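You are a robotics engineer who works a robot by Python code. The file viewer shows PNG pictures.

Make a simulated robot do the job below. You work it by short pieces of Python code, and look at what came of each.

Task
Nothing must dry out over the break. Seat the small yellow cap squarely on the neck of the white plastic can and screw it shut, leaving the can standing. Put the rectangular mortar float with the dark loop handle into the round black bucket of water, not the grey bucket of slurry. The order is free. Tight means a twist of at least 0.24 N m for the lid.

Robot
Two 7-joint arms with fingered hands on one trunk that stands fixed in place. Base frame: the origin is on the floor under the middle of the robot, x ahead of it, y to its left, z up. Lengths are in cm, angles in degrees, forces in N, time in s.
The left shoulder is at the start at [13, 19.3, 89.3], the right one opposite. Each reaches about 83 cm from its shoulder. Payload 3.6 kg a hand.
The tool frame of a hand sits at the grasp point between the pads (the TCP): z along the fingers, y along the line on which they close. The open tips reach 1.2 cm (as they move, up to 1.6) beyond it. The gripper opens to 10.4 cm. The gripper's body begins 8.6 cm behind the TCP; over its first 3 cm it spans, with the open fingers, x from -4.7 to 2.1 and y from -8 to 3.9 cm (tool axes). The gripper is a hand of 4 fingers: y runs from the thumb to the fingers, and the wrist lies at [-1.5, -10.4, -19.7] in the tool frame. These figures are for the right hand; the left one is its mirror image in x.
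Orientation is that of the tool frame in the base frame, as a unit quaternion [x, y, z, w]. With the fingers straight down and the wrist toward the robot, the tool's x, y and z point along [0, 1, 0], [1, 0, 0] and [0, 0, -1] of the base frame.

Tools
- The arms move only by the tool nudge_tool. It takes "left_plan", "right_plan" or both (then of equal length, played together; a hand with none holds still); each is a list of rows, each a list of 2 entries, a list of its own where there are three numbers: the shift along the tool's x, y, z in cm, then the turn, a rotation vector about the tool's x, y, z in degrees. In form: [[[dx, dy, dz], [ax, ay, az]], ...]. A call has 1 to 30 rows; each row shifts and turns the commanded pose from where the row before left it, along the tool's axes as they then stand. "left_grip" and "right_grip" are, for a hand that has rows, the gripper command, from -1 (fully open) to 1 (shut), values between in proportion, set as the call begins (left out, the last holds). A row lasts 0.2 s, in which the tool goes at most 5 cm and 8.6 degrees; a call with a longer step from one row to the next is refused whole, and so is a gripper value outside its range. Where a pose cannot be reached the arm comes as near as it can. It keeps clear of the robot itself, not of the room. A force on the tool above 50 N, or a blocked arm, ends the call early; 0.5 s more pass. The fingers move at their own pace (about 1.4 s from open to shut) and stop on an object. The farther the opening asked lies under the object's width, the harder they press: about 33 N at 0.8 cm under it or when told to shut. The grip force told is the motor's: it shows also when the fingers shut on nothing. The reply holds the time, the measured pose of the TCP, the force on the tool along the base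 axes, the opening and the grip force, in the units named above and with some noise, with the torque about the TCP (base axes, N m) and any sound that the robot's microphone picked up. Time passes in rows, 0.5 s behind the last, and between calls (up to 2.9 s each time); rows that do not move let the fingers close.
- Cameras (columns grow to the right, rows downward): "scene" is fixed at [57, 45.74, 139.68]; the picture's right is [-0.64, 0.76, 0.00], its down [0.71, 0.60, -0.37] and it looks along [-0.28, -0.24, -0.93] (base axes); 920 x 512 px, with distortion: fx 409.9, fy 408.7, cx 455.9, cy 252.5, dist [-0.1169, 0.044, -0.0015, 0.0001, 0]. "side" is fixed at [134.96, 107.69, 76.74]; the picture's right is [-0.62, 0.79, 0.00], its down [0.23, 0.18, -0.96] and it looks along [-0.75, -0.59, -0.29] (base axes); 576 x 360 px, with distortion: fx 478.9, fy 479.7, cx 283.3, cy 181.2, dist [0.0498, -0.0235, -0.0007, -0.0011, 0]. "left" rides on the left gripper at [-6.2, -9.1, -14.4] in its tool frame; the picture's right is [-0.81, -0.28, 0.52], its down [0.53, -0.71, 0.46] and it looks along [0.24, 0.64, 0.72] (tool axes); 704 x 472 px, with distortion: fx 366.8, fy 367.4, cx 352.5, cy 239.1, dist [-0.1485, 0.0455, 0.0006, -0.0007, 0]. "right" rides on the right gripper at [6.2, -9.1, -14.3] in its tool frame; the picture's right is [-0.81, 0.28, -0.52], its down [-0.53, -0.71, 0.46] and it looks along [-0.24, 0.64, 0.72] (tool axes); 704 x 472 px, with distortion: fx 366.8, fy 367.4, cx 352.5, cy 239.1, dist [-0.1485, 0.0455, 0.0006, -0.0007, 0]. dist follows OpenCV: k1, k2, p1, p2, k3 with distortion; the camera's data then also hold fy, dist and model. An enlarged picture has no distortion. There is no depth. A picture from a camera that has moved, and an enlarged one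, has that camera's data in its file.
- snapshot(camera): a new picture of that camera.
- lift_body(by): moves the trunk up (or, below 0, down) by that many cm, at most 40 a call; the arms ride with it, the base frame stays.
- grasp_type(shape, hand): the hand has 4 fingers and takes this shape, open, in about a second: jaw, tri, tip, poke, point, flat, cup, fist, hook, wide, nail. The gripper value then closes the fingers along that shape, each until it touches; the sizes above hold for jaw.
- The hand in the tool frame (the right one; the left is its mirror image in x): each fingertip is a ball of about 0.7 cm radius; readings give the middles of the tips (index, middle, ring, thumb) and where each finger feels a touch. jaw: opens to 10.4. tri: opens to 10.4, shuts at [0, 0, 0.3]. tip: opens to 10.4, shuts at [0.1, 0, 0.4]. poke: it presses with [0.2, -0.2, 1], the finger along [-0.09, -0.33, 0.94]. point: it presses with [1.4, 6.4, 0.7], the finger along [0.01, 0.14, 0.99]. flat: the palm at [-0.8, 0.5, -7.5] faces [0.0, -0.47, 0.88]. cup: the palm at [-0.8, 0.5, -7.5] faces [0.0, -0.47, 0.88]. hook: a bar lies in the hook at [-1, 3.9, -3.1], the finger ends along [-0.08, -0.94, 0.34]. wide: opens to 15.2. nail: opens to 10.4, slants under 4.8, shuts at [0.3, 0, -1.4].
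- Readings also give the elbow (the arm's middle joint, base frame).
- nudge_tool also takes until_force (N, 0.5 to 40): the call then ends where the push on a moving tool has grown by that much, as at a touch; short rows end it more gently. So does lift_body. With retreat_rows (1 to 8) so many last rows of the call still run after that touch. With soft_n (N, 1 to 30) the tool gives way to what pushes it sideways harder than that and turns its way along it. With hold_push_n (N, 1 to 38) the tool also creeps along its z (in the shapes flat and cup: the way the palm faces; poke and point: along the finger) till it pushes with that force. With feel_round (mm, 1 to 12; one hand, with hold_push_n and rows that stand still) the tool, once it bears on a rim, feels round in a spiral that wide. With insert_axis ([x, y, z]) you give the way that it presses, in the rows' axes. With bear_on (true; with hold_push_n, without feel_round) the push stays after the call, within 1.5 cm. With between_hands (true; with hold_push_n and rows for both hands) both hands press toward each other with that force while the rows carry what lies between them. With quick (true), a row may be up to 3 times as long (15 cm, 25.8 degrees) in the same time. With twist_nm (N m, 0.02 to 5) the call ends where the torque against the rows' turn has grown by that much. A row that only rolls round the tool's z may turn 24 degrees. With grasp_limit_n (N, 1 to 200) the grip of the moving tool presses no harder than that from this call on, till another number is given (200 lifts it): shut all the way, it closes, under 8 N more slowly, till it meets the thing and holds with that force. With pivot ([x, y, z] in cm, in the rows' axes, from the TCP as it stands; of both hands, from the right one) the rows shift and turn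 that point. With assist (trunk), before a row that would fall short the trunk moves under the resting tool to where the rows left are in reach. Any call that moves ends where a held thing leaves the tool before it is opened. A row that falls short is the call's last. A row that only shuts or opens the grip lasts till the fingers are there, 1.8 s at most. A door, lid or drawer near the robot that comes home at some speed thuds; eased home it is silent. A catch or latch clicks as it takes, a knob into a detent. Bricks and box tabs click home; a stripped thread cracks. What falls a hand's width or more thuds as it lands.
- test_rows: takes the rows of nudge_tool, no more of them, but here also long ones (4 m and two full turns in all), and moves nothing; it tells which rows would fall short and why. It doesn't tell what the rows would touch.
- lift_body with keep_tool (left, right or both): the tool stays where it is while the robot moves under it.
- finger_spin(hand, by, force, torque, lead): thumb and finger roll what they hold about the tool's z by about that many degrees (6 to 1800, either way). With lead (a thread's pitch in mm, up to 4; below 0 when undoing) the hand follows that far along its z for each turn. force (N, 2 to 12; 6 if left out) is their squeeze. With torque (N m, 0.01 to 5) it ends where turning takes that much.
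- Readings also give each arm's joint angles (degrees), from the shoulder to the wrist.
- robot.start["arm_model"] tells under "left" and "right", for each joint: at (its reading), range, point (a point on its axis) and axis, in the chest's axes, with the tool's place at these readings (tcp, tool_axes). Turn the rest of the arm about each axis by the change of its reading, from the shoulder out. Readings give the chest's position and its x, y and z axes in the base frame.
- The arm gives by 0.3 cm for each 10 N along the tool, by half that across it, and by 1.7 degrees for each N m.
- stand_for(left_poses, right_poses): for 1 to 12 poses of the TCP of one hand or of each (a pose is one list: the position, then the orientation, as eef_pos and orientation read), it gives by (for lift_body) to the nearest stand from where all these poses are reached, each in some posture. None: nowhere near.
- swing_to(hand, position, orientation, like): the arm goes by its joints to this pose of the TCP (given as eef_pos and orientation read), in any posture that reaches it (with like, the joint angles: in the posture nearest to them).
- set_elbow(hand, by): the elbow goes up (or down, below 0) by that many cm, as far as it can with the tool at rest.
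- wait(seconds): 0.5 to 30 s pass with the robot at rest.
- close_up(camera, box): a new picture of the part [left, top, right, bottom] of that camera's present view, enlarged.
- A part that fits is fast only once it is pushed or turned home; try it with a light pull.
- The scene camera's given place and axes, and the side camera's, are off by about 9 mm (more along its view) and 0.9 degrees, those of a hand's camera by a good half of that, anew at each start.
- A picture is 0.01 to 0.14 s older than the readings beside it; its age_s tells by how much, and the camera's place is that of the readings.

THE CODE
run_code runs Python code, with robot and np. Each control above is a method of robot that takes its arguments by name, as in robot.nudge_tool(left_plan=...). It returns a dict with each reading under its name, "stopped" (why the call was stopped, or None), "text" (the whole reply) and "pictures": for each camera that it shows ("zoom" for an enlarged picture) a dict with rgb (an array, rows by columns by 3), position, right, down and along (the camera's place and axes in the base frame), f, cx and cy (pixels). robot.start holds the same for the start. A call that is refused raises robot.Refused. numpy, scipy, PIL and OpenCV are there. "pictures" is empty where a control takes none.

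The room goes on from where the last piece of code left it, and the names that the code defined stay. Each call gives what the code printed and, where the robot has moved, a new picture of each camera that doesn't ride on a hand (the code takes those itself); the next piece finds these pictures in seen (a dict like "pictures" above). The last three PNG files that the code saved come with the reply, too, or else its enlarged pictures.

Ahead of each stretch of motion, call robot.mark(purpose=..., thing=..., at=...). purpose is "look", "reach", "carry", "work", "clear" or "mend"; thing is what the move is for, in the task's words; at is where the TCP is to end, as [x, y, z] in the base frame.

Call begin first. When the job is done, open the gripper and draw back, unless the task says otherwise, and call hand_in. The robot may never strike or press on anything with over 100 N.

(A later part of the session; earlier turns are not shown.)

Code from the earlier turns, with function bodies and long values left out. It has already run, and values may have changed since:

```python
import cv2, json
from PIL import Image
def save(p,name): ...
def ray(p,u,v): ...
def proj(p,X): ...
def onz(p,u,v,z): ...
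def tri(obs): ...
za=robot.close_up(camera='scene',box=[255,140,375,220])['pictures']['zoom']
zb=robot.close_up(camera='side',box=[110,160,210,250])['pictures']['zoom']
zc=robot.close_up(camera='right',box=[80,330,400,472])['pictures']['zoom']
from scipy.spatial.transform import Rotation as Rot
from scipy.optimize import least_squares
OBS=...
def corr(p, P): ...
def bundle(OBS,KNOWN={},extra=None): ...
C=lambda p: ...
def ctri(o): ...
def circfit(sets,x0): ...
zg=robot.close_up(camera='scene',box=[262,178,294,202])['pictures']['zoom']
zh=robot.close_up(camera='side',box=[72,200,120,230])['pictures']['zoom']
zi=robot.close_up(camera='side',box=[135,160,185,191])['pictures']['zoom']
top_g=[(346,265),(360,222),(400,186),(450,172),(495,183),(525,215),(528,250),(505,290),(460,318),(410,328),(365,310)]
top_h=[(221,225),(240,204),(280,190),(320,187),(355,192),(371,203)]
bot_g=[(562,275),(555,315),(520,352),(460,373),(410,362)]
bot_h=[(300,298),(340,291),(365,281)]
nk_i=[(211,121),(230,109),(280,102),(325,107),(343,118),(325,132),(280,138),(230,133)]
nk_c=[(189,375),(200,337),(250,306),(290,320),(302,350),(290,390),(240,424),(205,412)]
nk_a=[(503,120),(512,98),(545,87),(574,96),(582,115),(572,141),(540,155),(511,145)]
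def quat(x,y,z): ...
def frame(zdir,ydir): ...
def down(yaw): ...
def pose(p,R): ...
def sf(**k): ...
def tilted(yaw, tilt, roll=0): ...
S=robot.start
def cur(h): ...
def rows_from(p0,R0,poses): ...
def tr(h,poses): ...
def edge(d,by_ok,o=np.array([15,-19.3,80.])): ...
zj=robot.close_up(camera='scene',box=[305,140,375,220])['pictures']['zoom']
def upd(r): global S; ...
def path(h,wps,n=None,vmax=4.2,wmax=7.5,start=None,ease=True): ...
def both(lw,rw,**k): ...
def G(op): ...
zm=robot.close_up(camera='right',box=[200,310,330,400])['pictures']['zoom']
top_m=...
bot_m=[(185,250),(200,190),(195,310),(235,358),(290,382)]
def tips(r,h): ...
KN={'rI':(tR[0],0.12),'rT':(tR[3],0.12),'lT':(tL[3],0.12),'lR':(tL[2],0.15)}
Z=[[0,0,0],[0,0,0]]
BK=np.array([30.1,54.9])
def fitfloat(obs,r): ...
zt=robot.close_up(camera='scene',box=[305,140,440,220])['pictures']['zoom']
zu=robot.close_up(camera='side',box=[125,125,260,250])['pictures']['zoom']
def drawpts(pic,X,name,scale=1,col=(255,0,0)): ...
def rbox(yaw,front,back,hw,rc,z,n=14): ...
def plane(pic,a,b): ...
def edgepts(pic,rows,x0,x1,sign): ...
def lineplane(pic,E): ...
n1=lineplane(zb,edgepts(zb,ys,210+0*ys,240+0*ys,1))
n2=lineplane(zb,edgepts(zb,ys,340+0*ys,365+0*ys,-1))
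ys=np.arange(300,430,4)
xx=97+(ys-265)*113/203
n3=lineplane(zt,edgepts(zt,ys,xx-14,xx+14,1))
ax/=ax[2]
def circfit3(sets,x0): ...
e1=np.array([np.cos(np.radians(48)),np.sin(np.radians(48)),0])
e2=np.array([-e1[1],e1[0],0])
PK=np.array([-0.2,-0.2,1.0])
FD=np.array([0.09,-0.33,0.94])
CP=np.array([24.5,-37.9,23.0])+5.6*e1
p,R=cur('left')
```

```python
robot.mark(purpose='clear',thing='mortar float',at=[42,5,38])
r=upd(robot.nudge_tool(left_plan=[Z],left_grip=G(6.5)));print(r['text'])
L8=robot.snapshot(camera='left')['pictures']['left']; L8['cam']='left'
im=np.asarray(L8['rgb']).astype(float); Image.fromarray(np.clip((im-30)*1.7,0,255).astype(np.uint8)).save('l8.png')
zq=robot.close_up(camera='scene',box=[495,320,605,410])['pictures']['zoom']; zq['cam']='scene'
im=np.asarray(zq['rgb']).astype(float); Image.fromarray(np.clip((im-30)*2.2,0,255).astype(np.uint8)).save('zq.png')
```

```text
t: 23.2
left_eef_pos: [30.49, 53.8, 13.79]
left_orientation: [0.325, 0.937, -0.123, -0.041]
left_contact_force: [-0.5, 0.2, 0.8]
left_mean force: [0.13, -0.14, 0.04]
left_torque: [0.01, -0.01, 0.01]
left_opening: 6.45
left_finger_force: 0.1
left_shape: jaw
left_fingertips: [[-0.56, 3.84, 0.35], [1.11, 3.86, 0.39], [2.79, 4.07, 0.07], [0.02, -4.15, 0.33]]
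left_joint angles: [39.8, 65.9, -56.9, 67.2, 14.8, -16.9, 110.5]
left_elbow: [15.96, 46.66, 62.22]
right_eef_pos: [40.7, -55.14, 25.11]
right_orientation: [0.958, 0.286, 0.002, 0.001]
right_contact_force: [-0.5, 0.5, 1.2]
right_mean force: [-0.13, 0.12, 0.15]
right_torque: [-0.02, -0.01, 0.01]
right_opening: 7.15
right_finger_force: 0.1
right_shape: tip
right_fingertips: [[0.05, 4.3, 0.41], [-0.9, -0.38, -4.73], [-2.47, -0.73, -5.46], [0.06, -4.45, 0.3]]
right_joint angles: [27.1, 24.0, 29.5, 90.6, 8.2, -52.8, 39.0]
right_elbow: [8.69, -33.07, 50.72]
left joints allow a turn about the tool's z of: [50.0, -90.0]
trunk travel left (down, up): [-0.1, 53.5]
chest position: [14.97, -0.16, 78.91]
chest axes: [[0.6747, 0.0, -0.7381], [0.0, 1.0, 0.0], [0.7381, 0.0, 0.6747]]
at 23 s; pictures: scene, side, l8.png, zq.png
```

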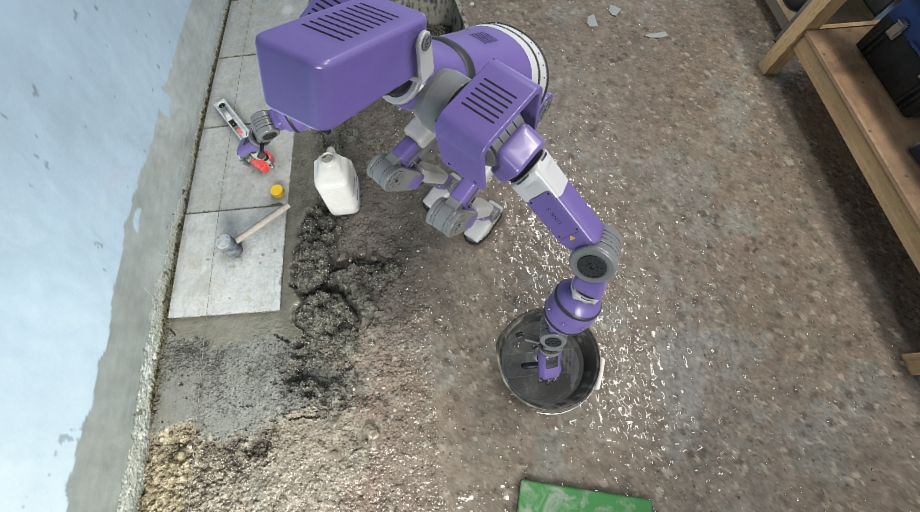

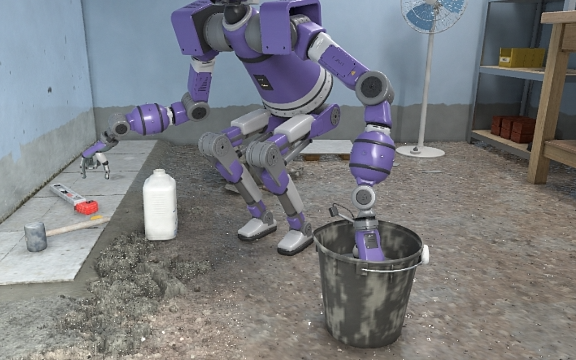

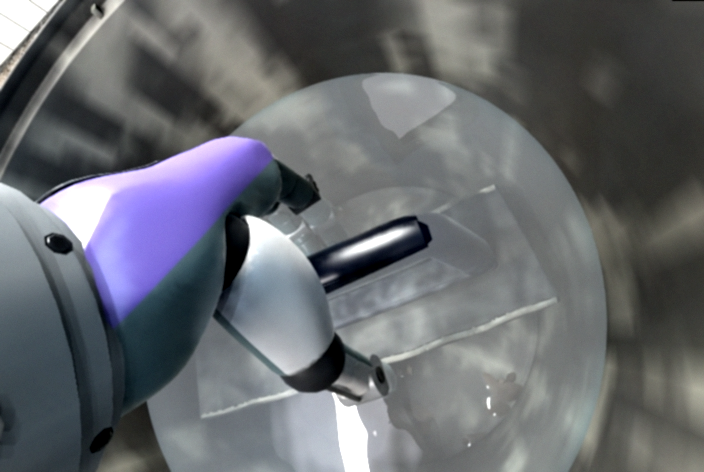

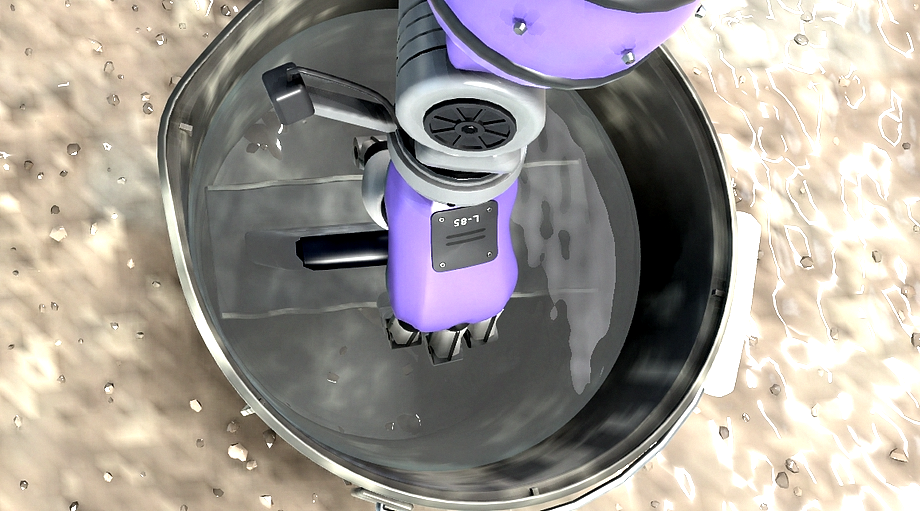

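```python
print('cap top',circfit([(zg,top_g),(zh,top_h),(zm,top_m)],[41.2,-56.7,7.8,2.3])[0])
print('cap bot',circfit([(zg,bot_g),(zh,bot_h),(zm,bot_m)],[41.2,-56.7,5.8,2.3])[0])
CAP=np.array([41.13,-56.62,7.85])
for yaw in [-54,-58,-62]:
    u=np.array([np.cos(np.radians(yaw)),np.sin(np.radians(yaw)),0])
    for o in [1.2,1.6,2.0,2.4]:
        T=CAP-o*u; T[2]=7.3
        print(yaw,o,tr('right',[(T+[0,0,4],down(yaw)),(T,down(yaw))])['text'].split('\n')[0][:120])
```

```text
cap top [ 41.13 -56.69   7.82   2.3 ]
cap bot [ 41.15 -56.66   5.75   2.35]
-54 1.2 every row is in reach
-54 1.6 every row is in reach
-54 2.0 every row is in reach
-54 2.4 every row is in reach
-58 1.2 every row is in reach
-58 1.6 every row is in reach
-58 2.0 every row is in reach
-58 2.4 every row is in reach
-62 1.2 every row is in reach
-62 1.6 every row is in reach
-62 2.0 every row is in reach
-62 2.4 every row is in reach
at 23 s; pictures: scene, side
```

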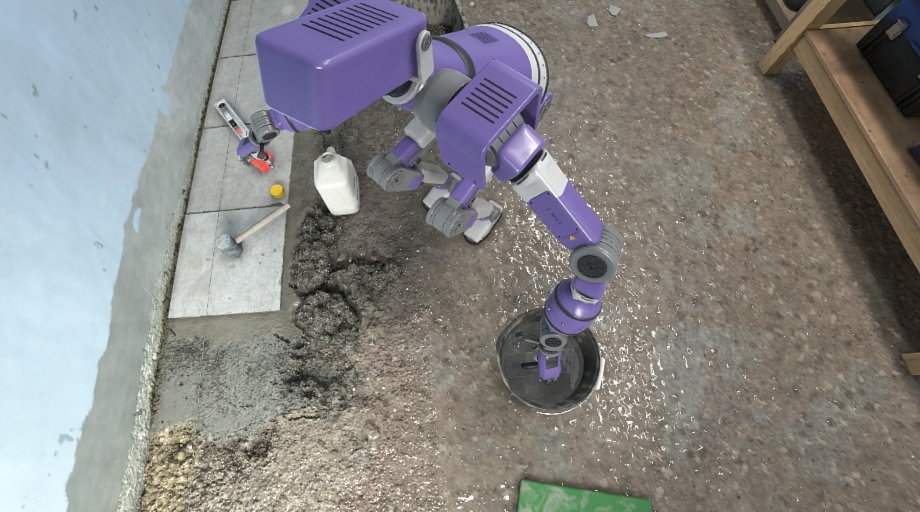

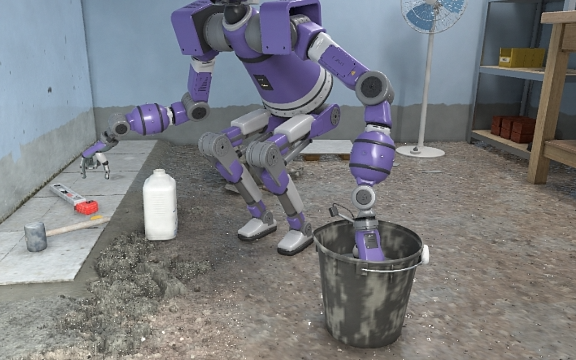

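```python
CAP=np.array([41.13,-56.66,7.82]); RC=down(-58); uC=RC.apply([0,1,0])
TC=CAP-1.6*uC; TC[2]=7.3
p,R=cur('left')
lw=[([p[0],p[1],24],R),([p[0]+1,p[1]-1,33],tilted(48,-12)),([42,38,38],tilted(20,-3)),([48,10,37],tilted(-28,10)),([42,-16,33],tilted(-72,22))]
rw=[(TC+[0,0,3.0],RC)]
lp,rp=both(lw,rw,vmax=4.4,wmax=7.7)
print(len(lp),robot.test_rows(left_plan=lp,right_plan=rp)['text'])
p,R=cur('left')
for a,b in lp:
    p=p+R.apply(a);R=R*Rot.from_rotvec(np.radians(b));print(p,round(np.linalg.norm(p[:2]-BK),1),end=' | ')
```

```text
26 every row is in reach
left fingertips at the last pose, as now bent (base frame): [[42.9, -19.9, 34.2], [44.5, -19.3, 34.2], [46.1, -18.8, 34.6], [41.1, -12.6, 31.3]]
right fingertips at the last pose, as now bent (base frame): [[42.4, -59.0, 9.8], [39.2, -55.5, 14.9], [37.7, -56.1, 15.7], [37.8, -51.6, 9.9]]
[30.49 53.8  14.77] 1.2 | [30.49 53.8  17.71] 1.2 | [30.49 53.8  21.62] 1.2 | [30.53 53.76 25.61] 1.2 | [30.91 53.39 30.06] 1.7 | [31.53 52.76 33.1 ] 2.6 | [32.99 51.14 34.74] 4.7 | [35.43 48.25 36.14] 8.5 | [38.21 44.61 37.2 ] 13.1 | [40.7  40.75 37.84] 17.7 | [42.29 37.19 38.  ] 21.5 | [43.51 33.65 37.96] 25.1 | [44.66 29.92 37.88] 28.9 | [45.72 26.06 37.76] 32.8 | [46.62 22.12 37.61] 36.7 | [47.34 18.16 37.44] 40.6 | [47.81 14.22 37.24] 44.4 | [48.   10.36 37.02] 48.0 | [47.89  6.57 36.74] 51.5 | [47.52  2.79 36.33] 54.9 | [46.9  -0.98 35.82] 58.4 | [46.03 -4.75 35.21] 61.7 | [44.92 -8.51 34.52] 65.1 | [ 43.57 -12.26  33.78] 68.5 | [ 42.41 -15.06  33.2 ] 71.0 | [ 42. -16.  33.] 71.9 |
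at 23 s; pictures: scene, side
```

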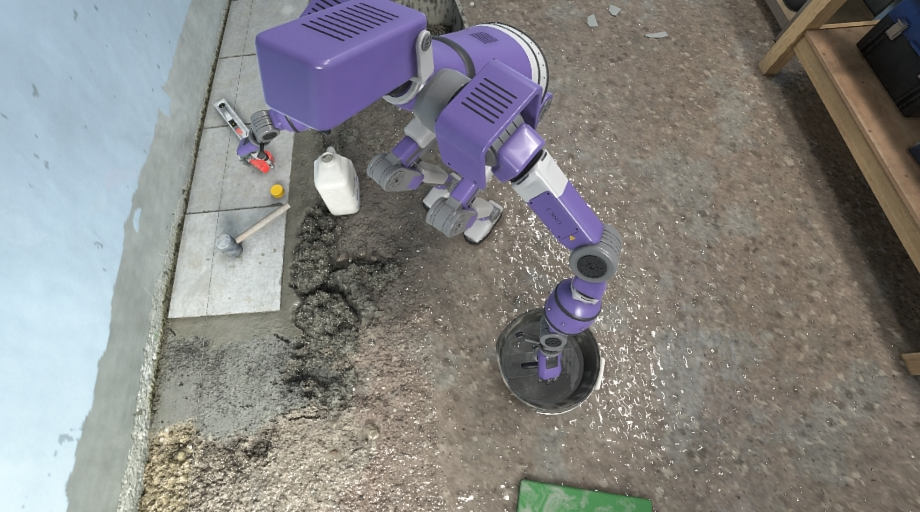

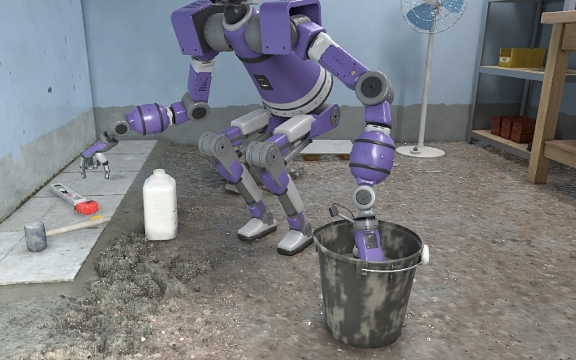

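```python
robot.mark(purpose='reach',thing='small yellow cap (right hand); the left draws back from the bucket toward the can',at=TC.tolist())
r=upd(robot.nudge_tool(left_plan=lp,right_plan=rp,right_grip=G(9.6)));print(r['text'])
S_h2=S
R2=robot.snapshot(camera='right')['pictures']['right']; R2['cam']='right'; save(R2,'r2.png')
L9=robot.snapshot(camera='left')['pictures']['left']; L9['cam']='left'; save(L9,'l9.png')
zv=robot.close_up(camera='side',box=[65,180,135,230])['pictures']['zoom']; zv['cam']='side'; save(zv,'zv.png')
```

```text
t: 28.9
left_eef_pos: [42.31, -16.15, 33.13]
left_orientation: [0.97, 0.156, 0.03, 0.187]
left_contact_force: [-0.4, -0.4, 0.2]
left_torque: [0.01, 0.0, -0.02]
left_opening: 6.51
left_finger_force: 0.0
left_shape: jaw
left_fingertips: [[-0.56, 3.84, 0.35], [1.11, 3.97, 0.45], [2.79, 4.07, 0.07], [0.02, -4.15, 0.33]]
left_joint angles: [73.3, 21.2, -77.2, 103.7, 22.7, -30.5, 8.1]
left_elbow: [29.83, 28.34, 50.68]
right_eef_pos: [40.2, -55.42, 10.31]
right_orientation: [0.961, 0.277, 0.002, -0.001]
right_contact_force: [0.1, -0.1, -0.3]
right_torque: [0.03, -0.01, 0.0]
right_opening: 9.25
right_finger_force: 0.2
right_shape: tip
right_fingertips: [[0.1, 5.5, 0.25], [-0.9, -0.38, -4.73], [-2.47, -0.73, -5.46], [0.0, -5.63, 0.33]]
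right_joint angles: [44.9, 21.8, 24.8, 44.9, -2.2, -21.2, 39.9]
right_elbow: [17.66, -32.27, 48.67]
left joints allow a turn about the tool's z of: [110.0, -20.0]
right joints allow a turn about the tool's z of: [50.0, -10.0]
trunk travel left (down, up): [-0.1, 53.5]
chest position: [14.98, -0.16, 78.89]
chest axes: [[0.6747, 0.0, -0.7381], [0.0, 1.0, 0.0], [0.7381, 0.0, 0.6747]]
at 29 s; pictures: scene, side, r2.png, l9.png, zv.png
```

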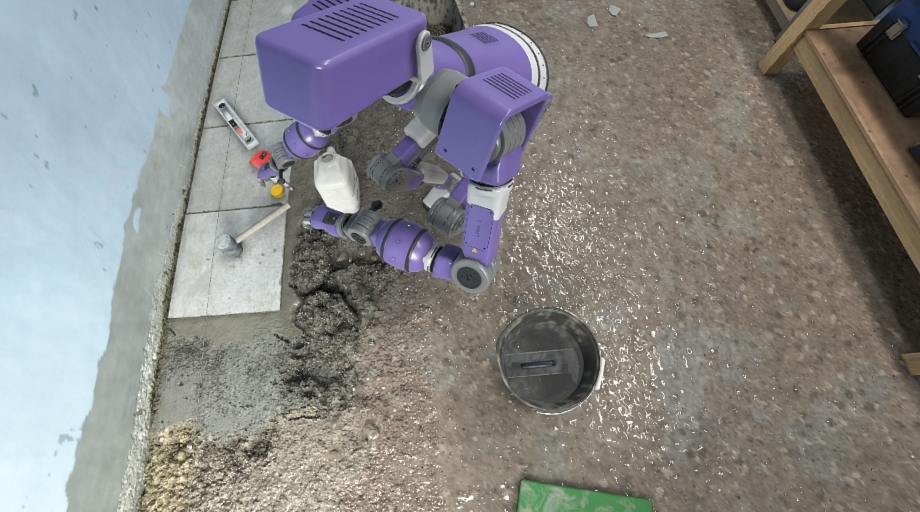

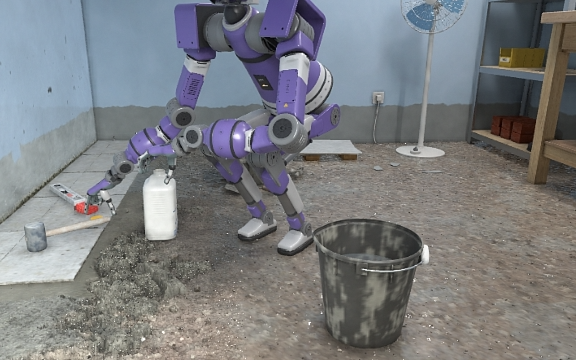

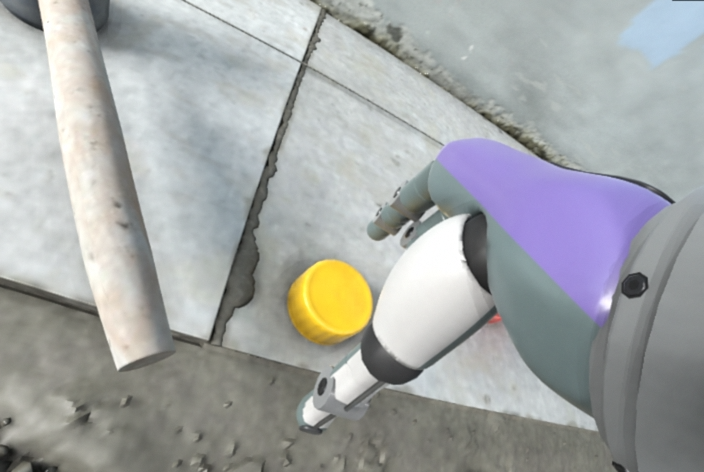

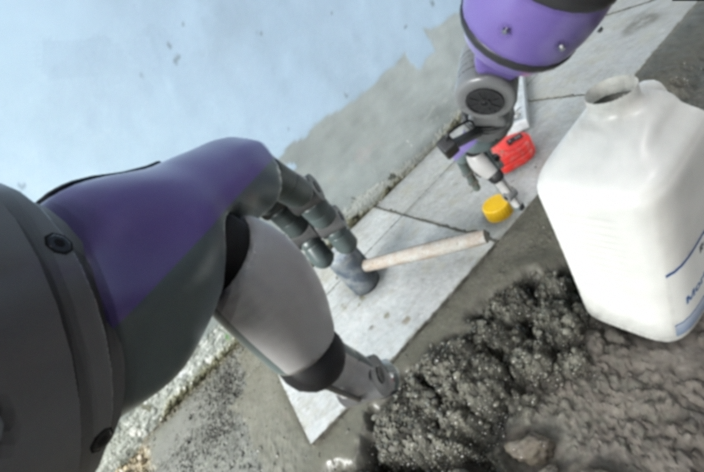

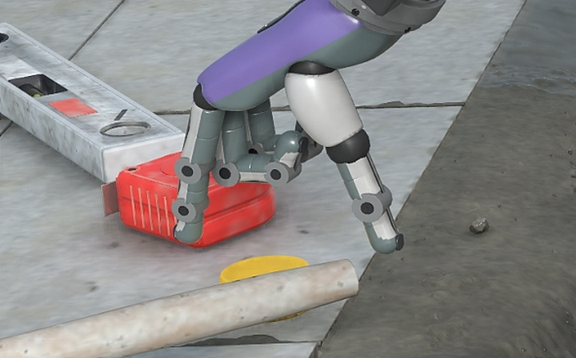

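```python
zw=robot.close_up(camera='right',box=[250,200,430,440])['pictures']['zoom']; zw['cam']='right'; save(zw,'zw.png')
zx=robot.close_up(camera='left',box=[440,150,560,250])['pictures']['zoom']; zx['cam']='left'; save(zx,'zx.png')
zy=robot.close_up(camera='left',box=[520,55,704,200])['pictures']['zoom']; zy['cam']='left'; save(zy,'zy.png')
tR=tips(S,'right')
print(proj(C(zw),CAP),proj(C(zx),CAP),proj(C(zv),CAP))
print(proj(C(zw),tR[[0,3]]),proj(C(zx),tR[[0,3]]),proj(C(zv),tR[[0,3]]),proj(C(zy),[24.5,-37.9,26.7]))
```

```text
[[348.32 181.68]] [[318.12 262.69]] [[264.52 271.36]]
[[420.58  57.23]
 [300.63 419.6 ]] [[228.76 189.93]
 [434.59 271.36]] [[190.33 229.76]
 [388.66 238.41]] [[373.67 130.71]]
at 29 s; pictures: zw.png, zx.png, zy.png
```

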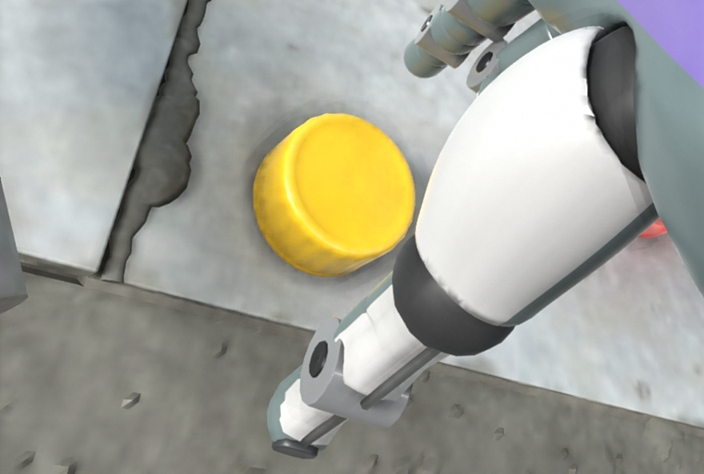

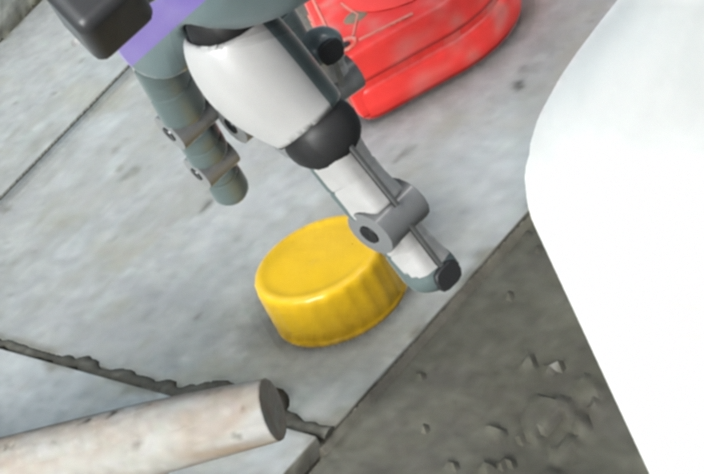

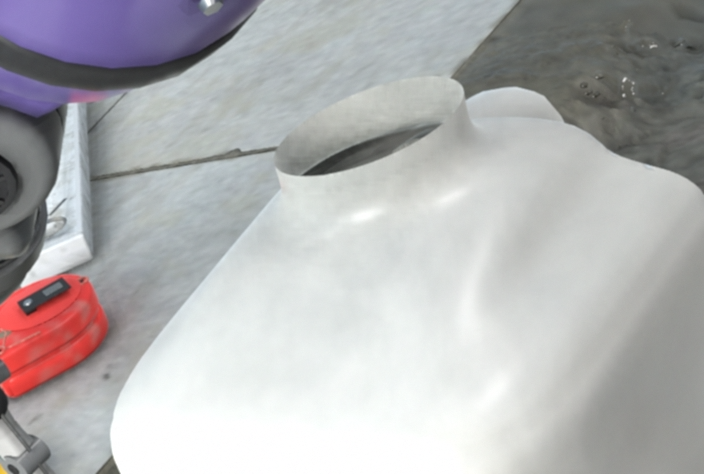

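```python
OBS['cap']+=[(zw,349,186),(zx,319,259)]
OBS['neck'].append((zy,370,126))
OBS['rI2']=[(zw,424,57),(zx,228,186),(zv,189,231)];KN['rI2']=(tR[0],0.1)
OBS['rT2']=[(zw,296,420),(zx,434,270),(zv,386,240)];KN['rT2']=(tR[3],0.1)
OBS['tile'].append((L9,311,443))
P,pts=bundle(OBS,KN)
top_w=[(285,165),(300,128),(335,113),(380,128),(408,165),(415,205),(400,243),(365,260),(320,243),(293,208)]
x,_=circfit([(zg,top_g),(zh,top_h),(zm,top_m),(zw,top_w)],[41.2,-56.7,7.8,2.3]);print(x)
p,R=cur('right');print('cap in tool',R.inv().apply(x[:3]-p),R.inv().apply(pts['cap']-p))
nk_y=[(275,160),(295,128),(350,95),(420,77),(452,78),(464,95),(440,126),(385,158),(320,176),(285,173)]
print(circfit3([(zi,nk_i),(zc,nk_c),(za,nk_a),(zy,nk_y)],[24.45,-37.9,26.7,2.14,-1,-1]))
```

```text
A [ 48.89 -18.14   5.62] sd [0.07 0.05 0.12] [[1.9, 0.1], [0.8, -0.2], [0.9, 0.2], [-0.4, 0.2], [-0.8, -0.6], [0.4, 0.1]]
B [ 42.44 -16.28   3.29] sd [0.07 0.05 0.15] [[-1.4, 1.7], [1.4, 1.1], [-0.9, -0.3], [-0.5, -0.7], [0.4, 0.1]]
C [48.34  3.64  3.5 ] sd [0.1  0.08 0.13] [[-0.4, -1.4], [1.2, 0.7], [2.1, 1.4], [0.1, -0.1], [-0.9, -1.3], [0.1, 1.4]]
D [54.84  1.68  5.65] sd [0.1  0.08 0.13] [[0.1, -0.6], [1.1, -0.5], [-0.7, 0.6], [0.5, 0.1]]
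tile [ 70.74 -21.36   6.05] sd [0.1  0.08 0.12] [[-0.7, -1.3], [-1.0, -0.7], [-0.2, 0.9], [-0.1, 0.7], [0.0, -0.1], [0.3, -0.3], [-1.1, 1.2]]
neck [ 24.4  -37.96  26.77] sd [0.04 0.05 0.09] [[0.5, -0.2], [0.3, -0.7], [0.2, -0.2], [0.3, -0.0]]
mal [ 42.54 -45.95  10.63] sd [0.06 0.06 0.16] [[-2.1, 0.5], [-8.8, 0.8], [-0.9, -1.3], [1.4, 0.5]]
cap [ 41.01 -56.61   7.85] sd [0.05 0.08 0.11] [[2.2, 1.6], [2.3, 0.9], [1.8, 3.2], [-0.4, -0.8], [-0.0, 0.1]]
malhead [ 66.92 -50.07  15.1 ] sd [0.11 0.08 0.13] [[0.1, 0.3], [0.9, 0.1], [-0.5, 0.1], [2.5, -0.1], [-0.0, 0.2]]
scr1 [ 38.29 -67.92   9.27] sd [0.09 0.15 0.21] [[0.2, 0.1], [-1.6, -0.9], [-0.0, 0.0]]
scr2 [ 38.64 -73.95   9.2 ] sd [0.19 0.38 0.31] [[0.5, -0.0], [-1.5, -0.5]]
bend [ 45.17 -12.04  10.34] sd [0.08 0.05 0.15] [[1.9, -0.6], [-0.4, -1.2], [0.0, -1.0], [0.1, 1.4]]
tile2 [ 42.5  -49.55   6.01] sd [0.07 0.07 0.19] [[-1.1, 0.2], [1.0, 0.6], [0.7, 1.2]]
rI [ 43.01 -58.71  24.72] sd [0.11 0.12 0.11] [[-2.1, 1.4]]
rT [ 38.29 -51.41  24.78] sd [0.11 0.11 0.1 ] [[0.8, -0.7]]
lT [43.11 -6.54  9.17] sd [0.11 0.11 0.1 ] [[-0.6, 0.1]]
lR [51.59 -6.22  9.52] sd [0.12 0.13 0.12] [[0.4, 0.7]]
rI2 [ 43.15 -60.13  10.09] sd [0.06 0.09 0.08] [[-0.4, 0.1], [-0.2, -1.4], [-0.3, -1.5]]
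rT2 [ 37.2  -50.63   9.92] sd [0.05 0.06 0.08] [[0.2, 0.1], [-1.7, 0.7], [1.8, 0.9]]
{'scene': array([-0.32, -0.29,  2.05,  0.16, -0.23,  0.21]), 'side': array([ 0.43,  0.  , -0.19, -0.12,  0.31, -0.19]), 'left': array([ 0.03,  0.1 , -0.4 , -0.41,  0.02, -0.16]), 'right': array([ 0.17,  0.04, -0.7 ,  0.  , -0.16, -0.23])}
[ 41.05 -56.68   7.9    2.3 ]
cap in tool [0.04 1.52 2.41] [0.04 1.44 2.46]
(array([ 24.48, -37.96,  26.81,   2.11,  -1.89,  -0.94]), np.float64(1.4013384057526548))
at 29 s; pictures: none, as the robot has not moved
```

```python
p,R=cur('right')
TC=np.array([p[0],p[1],7.35])
robot.mark(purpose='reach',thing='small yellow cap',at=TC.tolist())
rp=path('right',[(TC,RC)],vmax=0.9)
r=upd(robot.nudge_tool(right_plan=rp));print(len(rp),r['text'])
zw2=robot.close_up(camera='right',box=[250,160,470,440])['pictures']['zoom']; zw2['cam']='right'; save(zw2,'zw.png')
zx2=robot.close_up(camera='left',box=[440,150,560,250])['pictures']['zoom']; zx2['cam']='left'; save(zx2,'zx.png')
```

```text
5 t: 30.2
left_eef_pos: [42.28, -16.1, 33.12]
left_orientation: [0.969, 0.157, 0.03, 0.187]
left_contact_force: [-0.5, -0.4, 0.4]
left_torque: [-0.01, -0.01, 0.02]
left_opening: 6.51
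left_finger_force: 0.0
left_shape: jaw
left_fingertips: [[-0.56, 3.84, 0.35], [1.11, 3.97, 0.45], [2.79, 4.07, 0.07], [0.02, -4.15, 0.33]]
left_joint angles: [73.1, 21.3, -77.2, 103.9, 22.6, -30.6, 8.2]
left_elbow: [29.88, 27.62, 50.52]
right_eef_pos: [40.16, -55.3, 7.26]
right_orientation: [0.962, 0.273, -0.002, 0.001]
right_contact_force: [-0.3, -0.9, 0.1]
right_torque: [-0.01, -0.03, 0.01]
right_opening: 9.25
right_finger_force: 0.1
right_shape: tip
right_fingertips: [[0.1, 5.5, 0.25], [-0.9, -0.38, -4.73], [-2.47, -0.73, -5.46], [0.0, -5.63, 0.33]]
right_joint angles: [58.4, 23.6, 31.3, 17.4, -18.0, -5.9, 43.6]
right_elbow: [23.97, -32.97, 50.42]
right joints allow a turn about the tool's z of: [0.0, 0.0]
trunk travel left (down, up): [-0.1, 53.5]
chest position: [14.98, -0.16, 78.89]
chest axes: [[0.6747, 0.0, -0.7381], [0.0, 1.0, 0.0], [0.7381, 0.0, 0.6747]]
at 30 s; pictures: scene, side, zw.png, zx.png
```

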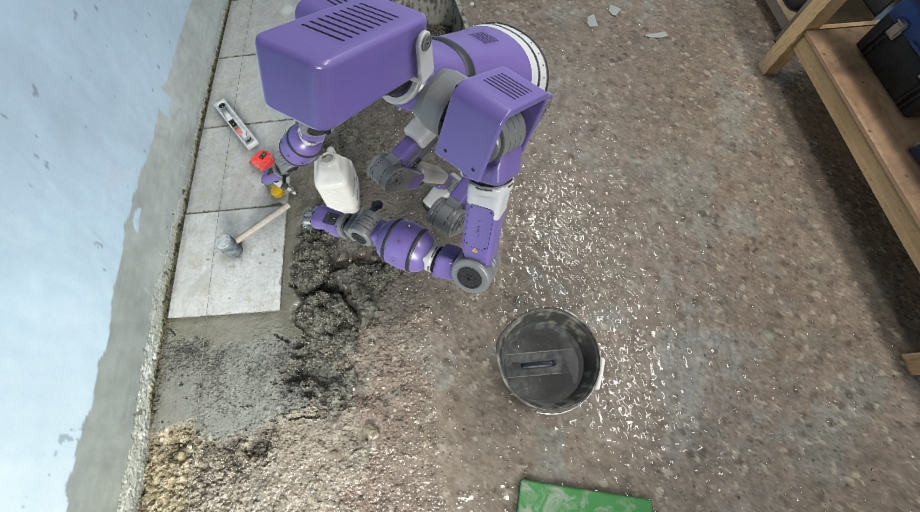

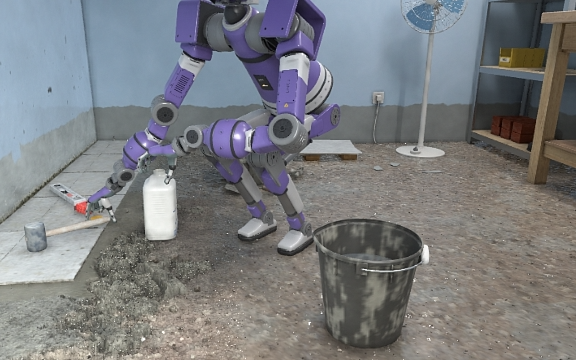

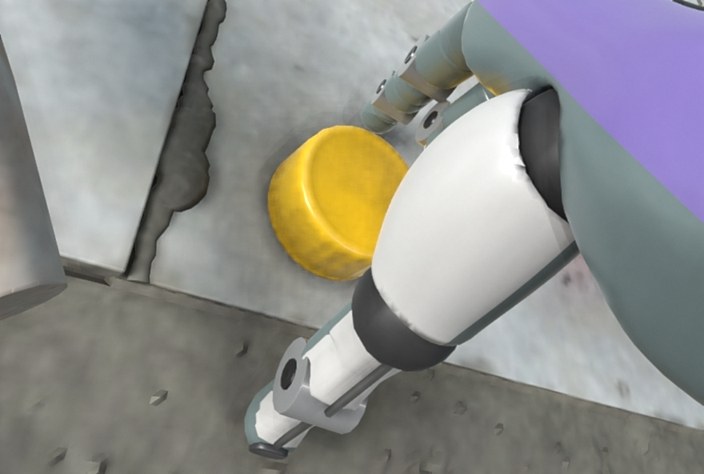

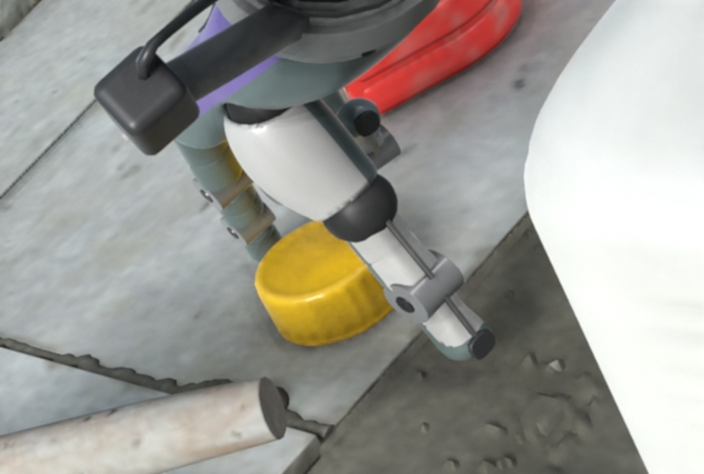

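```python
robot.mark(purpose='reach',thing='small yellow cap',at=[40.2,-55.3,7.3])
r=upd(robot.nudge_tool(right_plan=[Z],right_grip=1,grasp_limit_n=12));print(r['text'])
zw3=robot.close_up(camera='right',box=[250,160,470,440])['pictures']['zoom']; zw3['cam']='right'; save(zw3,'zw.png')
zx3=robot.close_up(camera='left',box=[440,150,560,250])['pictures']['zoom']; zx3['cam']='left'; save(zx3,'zx.png')
```

```text
t: 32.9
left_eef_pos: [42.28, -16.1, 33.13]
left_orientation: [0.969, 0.157, 0.03, 0.187]
left_contact_force: [0.7, 0.8, 0.2]
left_mean force: [0.03, 0.18, -0.08]
left_torque: [-0.02, -0.01, 0.02]
left_opening: 6.51
left_finger_force: 0.1
left_shape: jaw
left_fingertips: [[-0.56, 3.84, 0.35], [1.11, 3.97, 0.45], [2.79, 4.07, 0.07], [0.02, -4.15, 0.33]]
left_joint angles: [73.2, 21.3, -77.2, 103.8, 22.6, -30.5, 8.1]
left_elbow: [29.88, 27.62, 50.52]
right_eef_pos: [40.14, -55.31, 7.27]
right_orientation: [0.962, 0.273, -0.003, 0.001]
right_contact_force: [0.2, -0.1, 1.1]
right_mean force: [-0.01, 0.11, 0.0]
right_torque: [0.03, -0.01, 0.03]
right_opening: 4.2
right_finger_force: 12.1
right_shape: tip
right_fingertips: [[-0.01, 2.6, 0.37], [-0.89, -0.38, -5.18], [-2.5, -0.66, -5.99], [0.03, -3.1, 0.24]]
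right_touch: [[0.08, 2.17, 0.41], -, -, [0.05, -2.41, 0.34]]
right_joint angles: [58.3, 23.6, 31.3, 17.6, -17.9, -6.1, 43.5]
right_elbow: [23.97, -32.97, 50.42]
right joints allow a turn about the tool's z of: [0.0, 0.0]
trunk travel left (down, up): [-0.1, 53.5]
chest position: [14.98, -0.16, 78.89]
chest axes: [[0.6748, 0.0, -0.738], [0.0, 1.0, 0.0], [0.738, 0.0, 0.6748]]
at 33 s; pictures: scene, side, zw.png, zx.png
```

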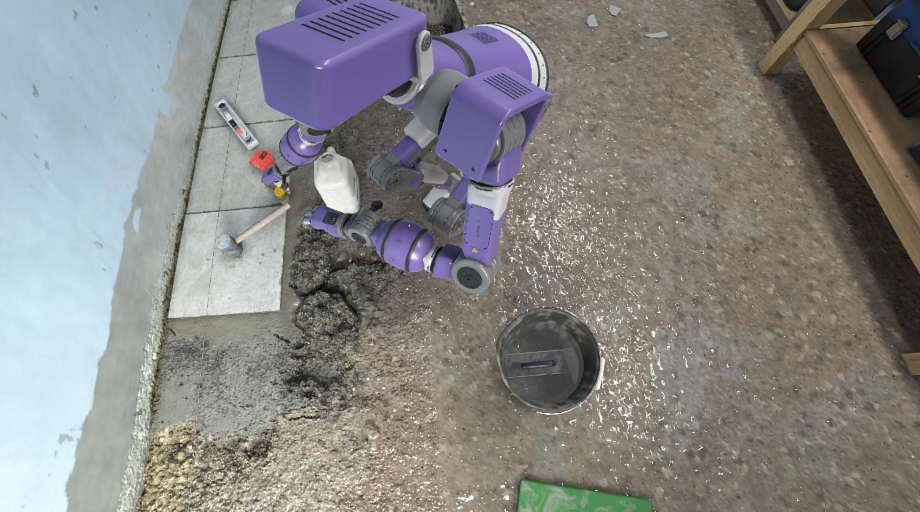

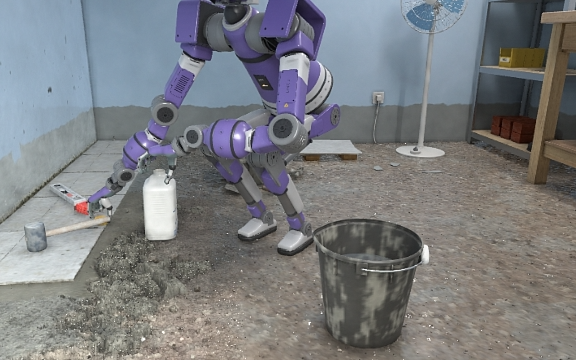

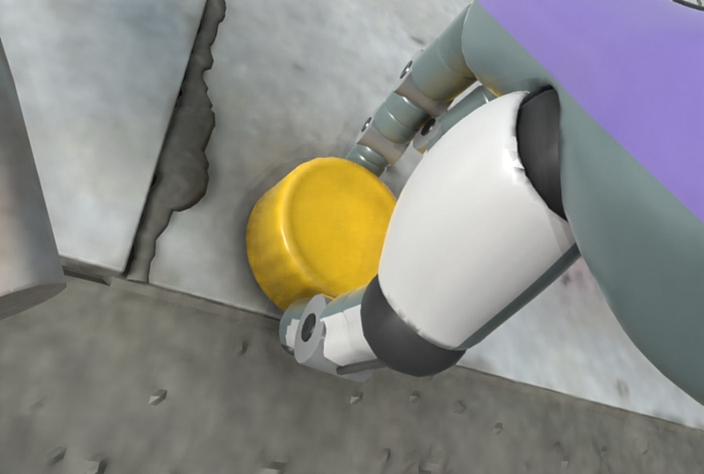

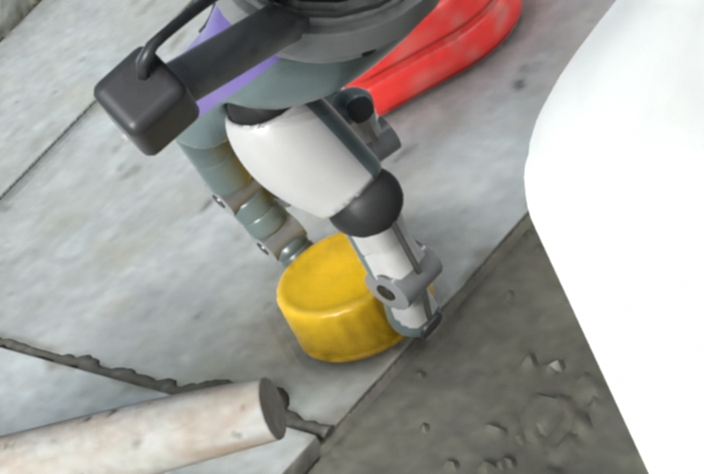

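```python
NK=np.array([24.45,-37.96,26.8])
def canc(X): d=np.array(X)-NK; return np.array([d@e1,d@e2,d[2]+NK[2]])
for uv,b in [((277,193),-1.9),((240,235),-2.5),((190,295),-3),((150,348),-3.5),((120,395),-4.3),((110,435),-5)]:
    o,rr=ray(C(zy),*uv); t=(b-(o-NK)@e2)/(rr@e2); print(canc(o+t*rr))
for uv,b in [((490,270),3.0),((475,340),3.3),((490,385),3.6)]:
    o,rr=ray(C(zy),*uv); t=(b-(o-NK)@e2)/(rr@e2); print('L edge',canc(o+t*rr))
zz=robot.close_up(camera='left',box=[470,50,704,350])['pictures']['zoom']; zz['cam']='left'
im=np.asarray(zz['rgb']).astype(float); Image.fromarray(np.clip((im-130)*2.0,0,255).astype(np.uint8)).save('zz.png')
im=np.asarray(zj['rgb']).astype(float); Image.fromarray(np.clip((im-150)*2.4,0,255).astype(np.uint8)).save('zj2.png')
```

```text
[ 1.34 -1.9  26.01]
[ 2.48 -2.5  25.51]
[ 4.57 -3.   25.03]
[ 6.23 -3.5  24.43]
[ 7.16 -4.3  23.4 ]
[ 7.47 -5.   21.98]
L edge [ 2.14  3.   23.31]
L edge [ 4.    3.3  22.55]
L edge [ 4.42  3.6  21.42]
at 33 s; pictures: zz.png, zj2.png
```

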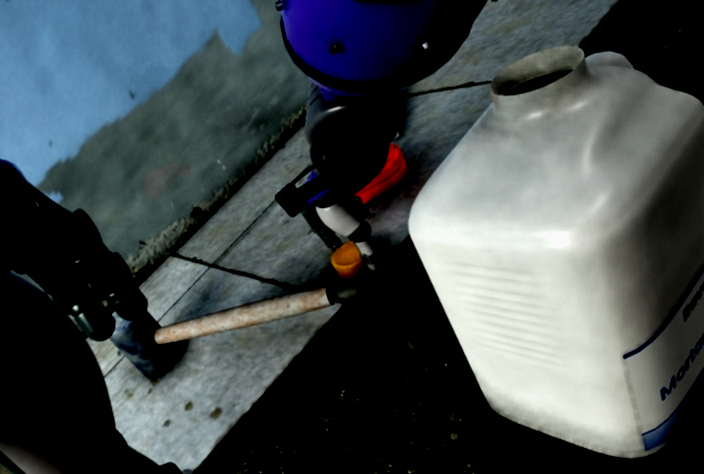

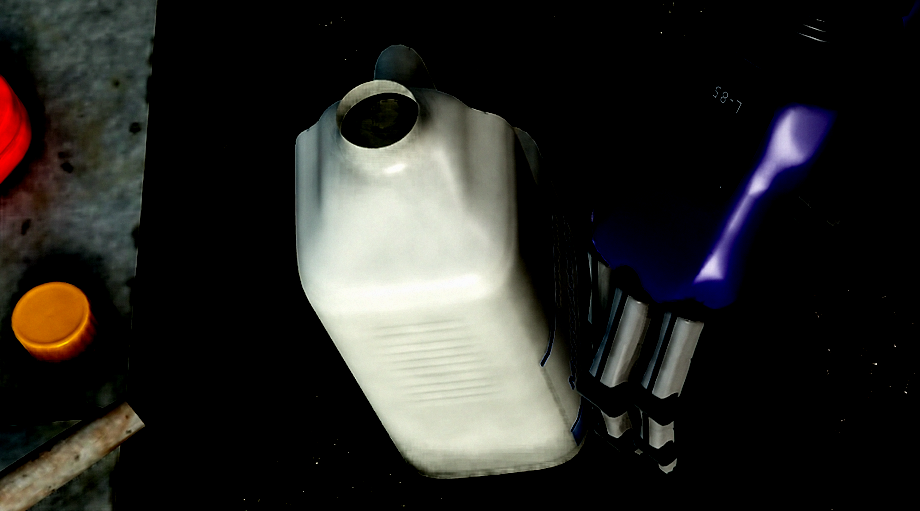

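```python
CP=np.array([NK[0],NK[1],23.4])+5.7*e1+0.4*e2
RK=tilted(-105,28); TK=CP-RK.apply(PK)
robot.mark(purpose='reach',thing='white plastic can (left finger, to hold it)',at=TK.tolist())
r=upd(robot.grasp_type(shape='poke',hand='left'));print(r['text'])
RN=down(-35)
rw=[([39.8,-54.9,13],down(-57)),([36,-50.5,26],down(-50)),([30,-43.7,31.5],down(-41)),([NK[0],NK[1],30.6],RN)]
lw=[([34.5,-26,30],tilted(-92,26)),(TK+[0,0,2.8],RK)]
lp,rp=both(lw,rw,vmax=3.6)
print(len(lp),robot.test_rows(left_plan=lp,right_plan=rp)['text'])
lw2=lw+[(TK+[0,0,-1],RK)];rw2=rw+[([NK[0],NK[1],26.3],RN)]
a,b=both(lw2,rw2,vmax=3.6)
print(robot.test_rows(left_plan=a,right_plan=b)['text'])
```

```text
t: 34.5
left_eef_pos: [42.28, -16.1, 33.13]
left_orientation: [0.969, 0.157, 0.03, 0.187]
left_contact_force: [0.2, 1.1, 0.3]
left_torque: [0.0, 0.01, 0.01]
left_opening: 0.0
left_finger_force: 0.0
left_shape: poke
left_fingertips: [[-0.19, 0.4, 0.42], [0.95, -0.3, -4.18], [2.45, -0.73, -4.89], [-1.23, -0.02, -3.72]]
left_joint angles: [73.1, 21.3, -77.2, 103.9, 22.6, -30.5, 8.1]
left_elbow: [29.88, 27.62, 50.52]
right_eef_pos: [40.14, -55.3, 7.27]
right_orientation: [0.962, 0.273, -0.003, 0.001]
right_contact_force: [-0.1, -0.2, 0.0]
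right_torque: [0.03, -0.02, 0.0]
right_opening: 4.2
right_finger_force: 12.1
right_shape: tip
right_fingertips: [[-0.01, 2.6, 0.37], [-0.92, -0.34, -5.72], [-2.49, -0.5, -6.59], [0.03, -3.1, 0.24]]
right_touch: [[0.04, 2.18, 0.4], -, -, [0.06, -2.51, 0.32]]
right_joint angles: [58.3, 23.6, 31.3, 17.6, -17.9, -6.1, 43.5]
right_elbow: [23.97, -32.97, 50.42]
trunk travel left (down, up): [-0.1, 53.5]
chest position: [14.98, -0.16, 78.89]
chest axes: [[0.6748, 0.0, -0.738], [0.0, 1.0, 0.0], [0.738, 0.0, 0.6748]]
13 every row is in reach
left fingertips at the last pose, as now bent (base frame): [[27.8, -33.7, 27.0], [29.6, -31.3, 30.7], [31.3, -31.0, 31.2], [27.4, -31.2, 30.4]]
right fingertips at the last pose, as now bent (base frame): [[26.5, -39.6, 30.2], [23.6, -38.7, 36.4], [22.6, -39.9, 37.2], [21.9, -36.4, 30.3]]
every row is in reach
left fingertips at the last pose, as now bent (base frame): [[27.8, -33.6, 23.2], [29.6, -31.3, 26.9], [31.3, -31.0, 27.4], [27.4, -31.2, 26.6]]
right fingertips at the last pose, as now bent (base frame): [[26.6, -39.6, 25.9], [23.7, -38.7, 32.1], [22.6, -39.9, 32.9], [21.9, -36.3, 26.0]]
at 35 s; pictures: scene, side
```

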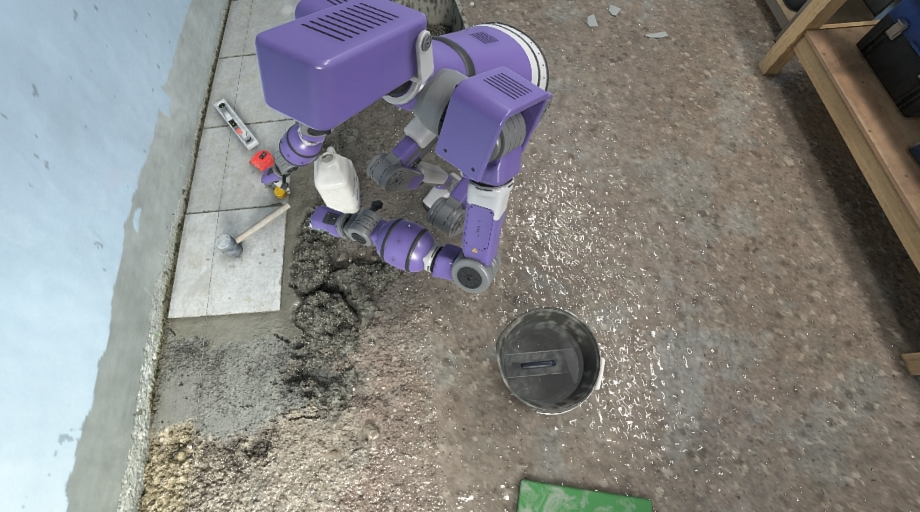

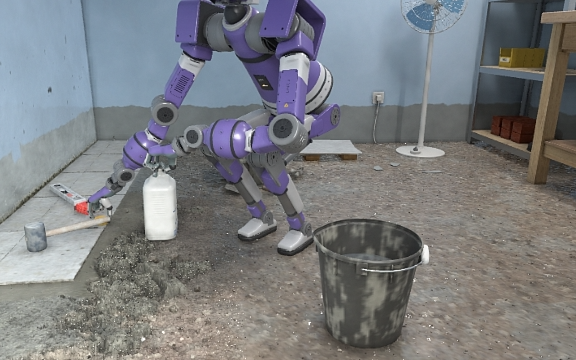

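```python
robot.mark(purpose='carry',thing='small yellow cap (the left finger goes to hold the can)',at=[float(NK[0]),float(NK[1]),27.5])
lp,rp=both(lw,rw,vmax=3.2)
r=upd(robot.nudge_tool(left_plan=lp,right_plan=rp));print(r['text'])
R3=robot.snapshot(camera='right')['pictures']['right']; R3['cam']='right'; save(R3,'r3.png')
L10=robot.snapshot(camera='left')['pictures']['left']; L10['cam']='left'; save(L10,'l10.png')
y1=robot.close_up(camera='side',box=[115,125,215,200])['pictures']['zoom']; y1['cam']='side'; save(y1,'y1.png')
```

```text
t: 37.7
left_eef_pos: [28.07, -33.21, 27.18]
left_orientation: [0.962, -0.126, -0.03, 0.241]
left_contact_force: [1.0, 0.0, 0.3]
left_torque: [0.02, -0.01, 0.0]
left_opening: 0.0
left_finger_force: 0.0
left_shape: poke
left_fingertips: [[-0.18, 0.09, 0.3], [0.96, -0.25, -4.75], [2.48, -0.71, -5.53], [-0.65, -0.25, -4.05]]
left_joint angles: [96.4, -18.4, -128.1, 61.2, 46.0, 9.8, 13.4]
left_elbow: [37.21, 7.3, 57.16]
right_eef_pos: [24.51, -38.07, 30.69]
right_orientation: [0.888, 0.46, 0.0, 0.001]
right_contact_force: [0.6, 0.4, 1.0]
right_torque: [0.02, 0.01, -0.01]
right_opening: 4.22
right_finger_force: 11.9
right_shape: tip
right_fingertips: [[-0.01, 2.6, 0.37], [-0.92, -0.34, -5.72], [-2.49, -0.5, -6.59], [-0.04, -2.92, 0.26]]
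right_touch: [[0.07, 2.22, 0.43], -, -, [-0.04, -2.49, 0.32]]
right_joint angles: [-19.3, 13.5, 24.0, 130.5, 3.5, -37.3, 42.2]
right_elbow: [-10.59, -27.65, 63.39]
left joints allow a turn about the tool's z of: [10.0, -20.0]
right joints allow a turn about the tool's z of: [20.0, -310.0]
trunk travel left (down, up): [-0.1, 53.5]
chest position: [14.98, -0.16, 78.91]
chest axes: [[0.6747, 0.0, -0.7381], [0.0, 1.0, 0.0], [0.7381, 0.0, 0.6747]]
at 38 s; pictures: scene, side, r3.png, l10.png, y1.png
```

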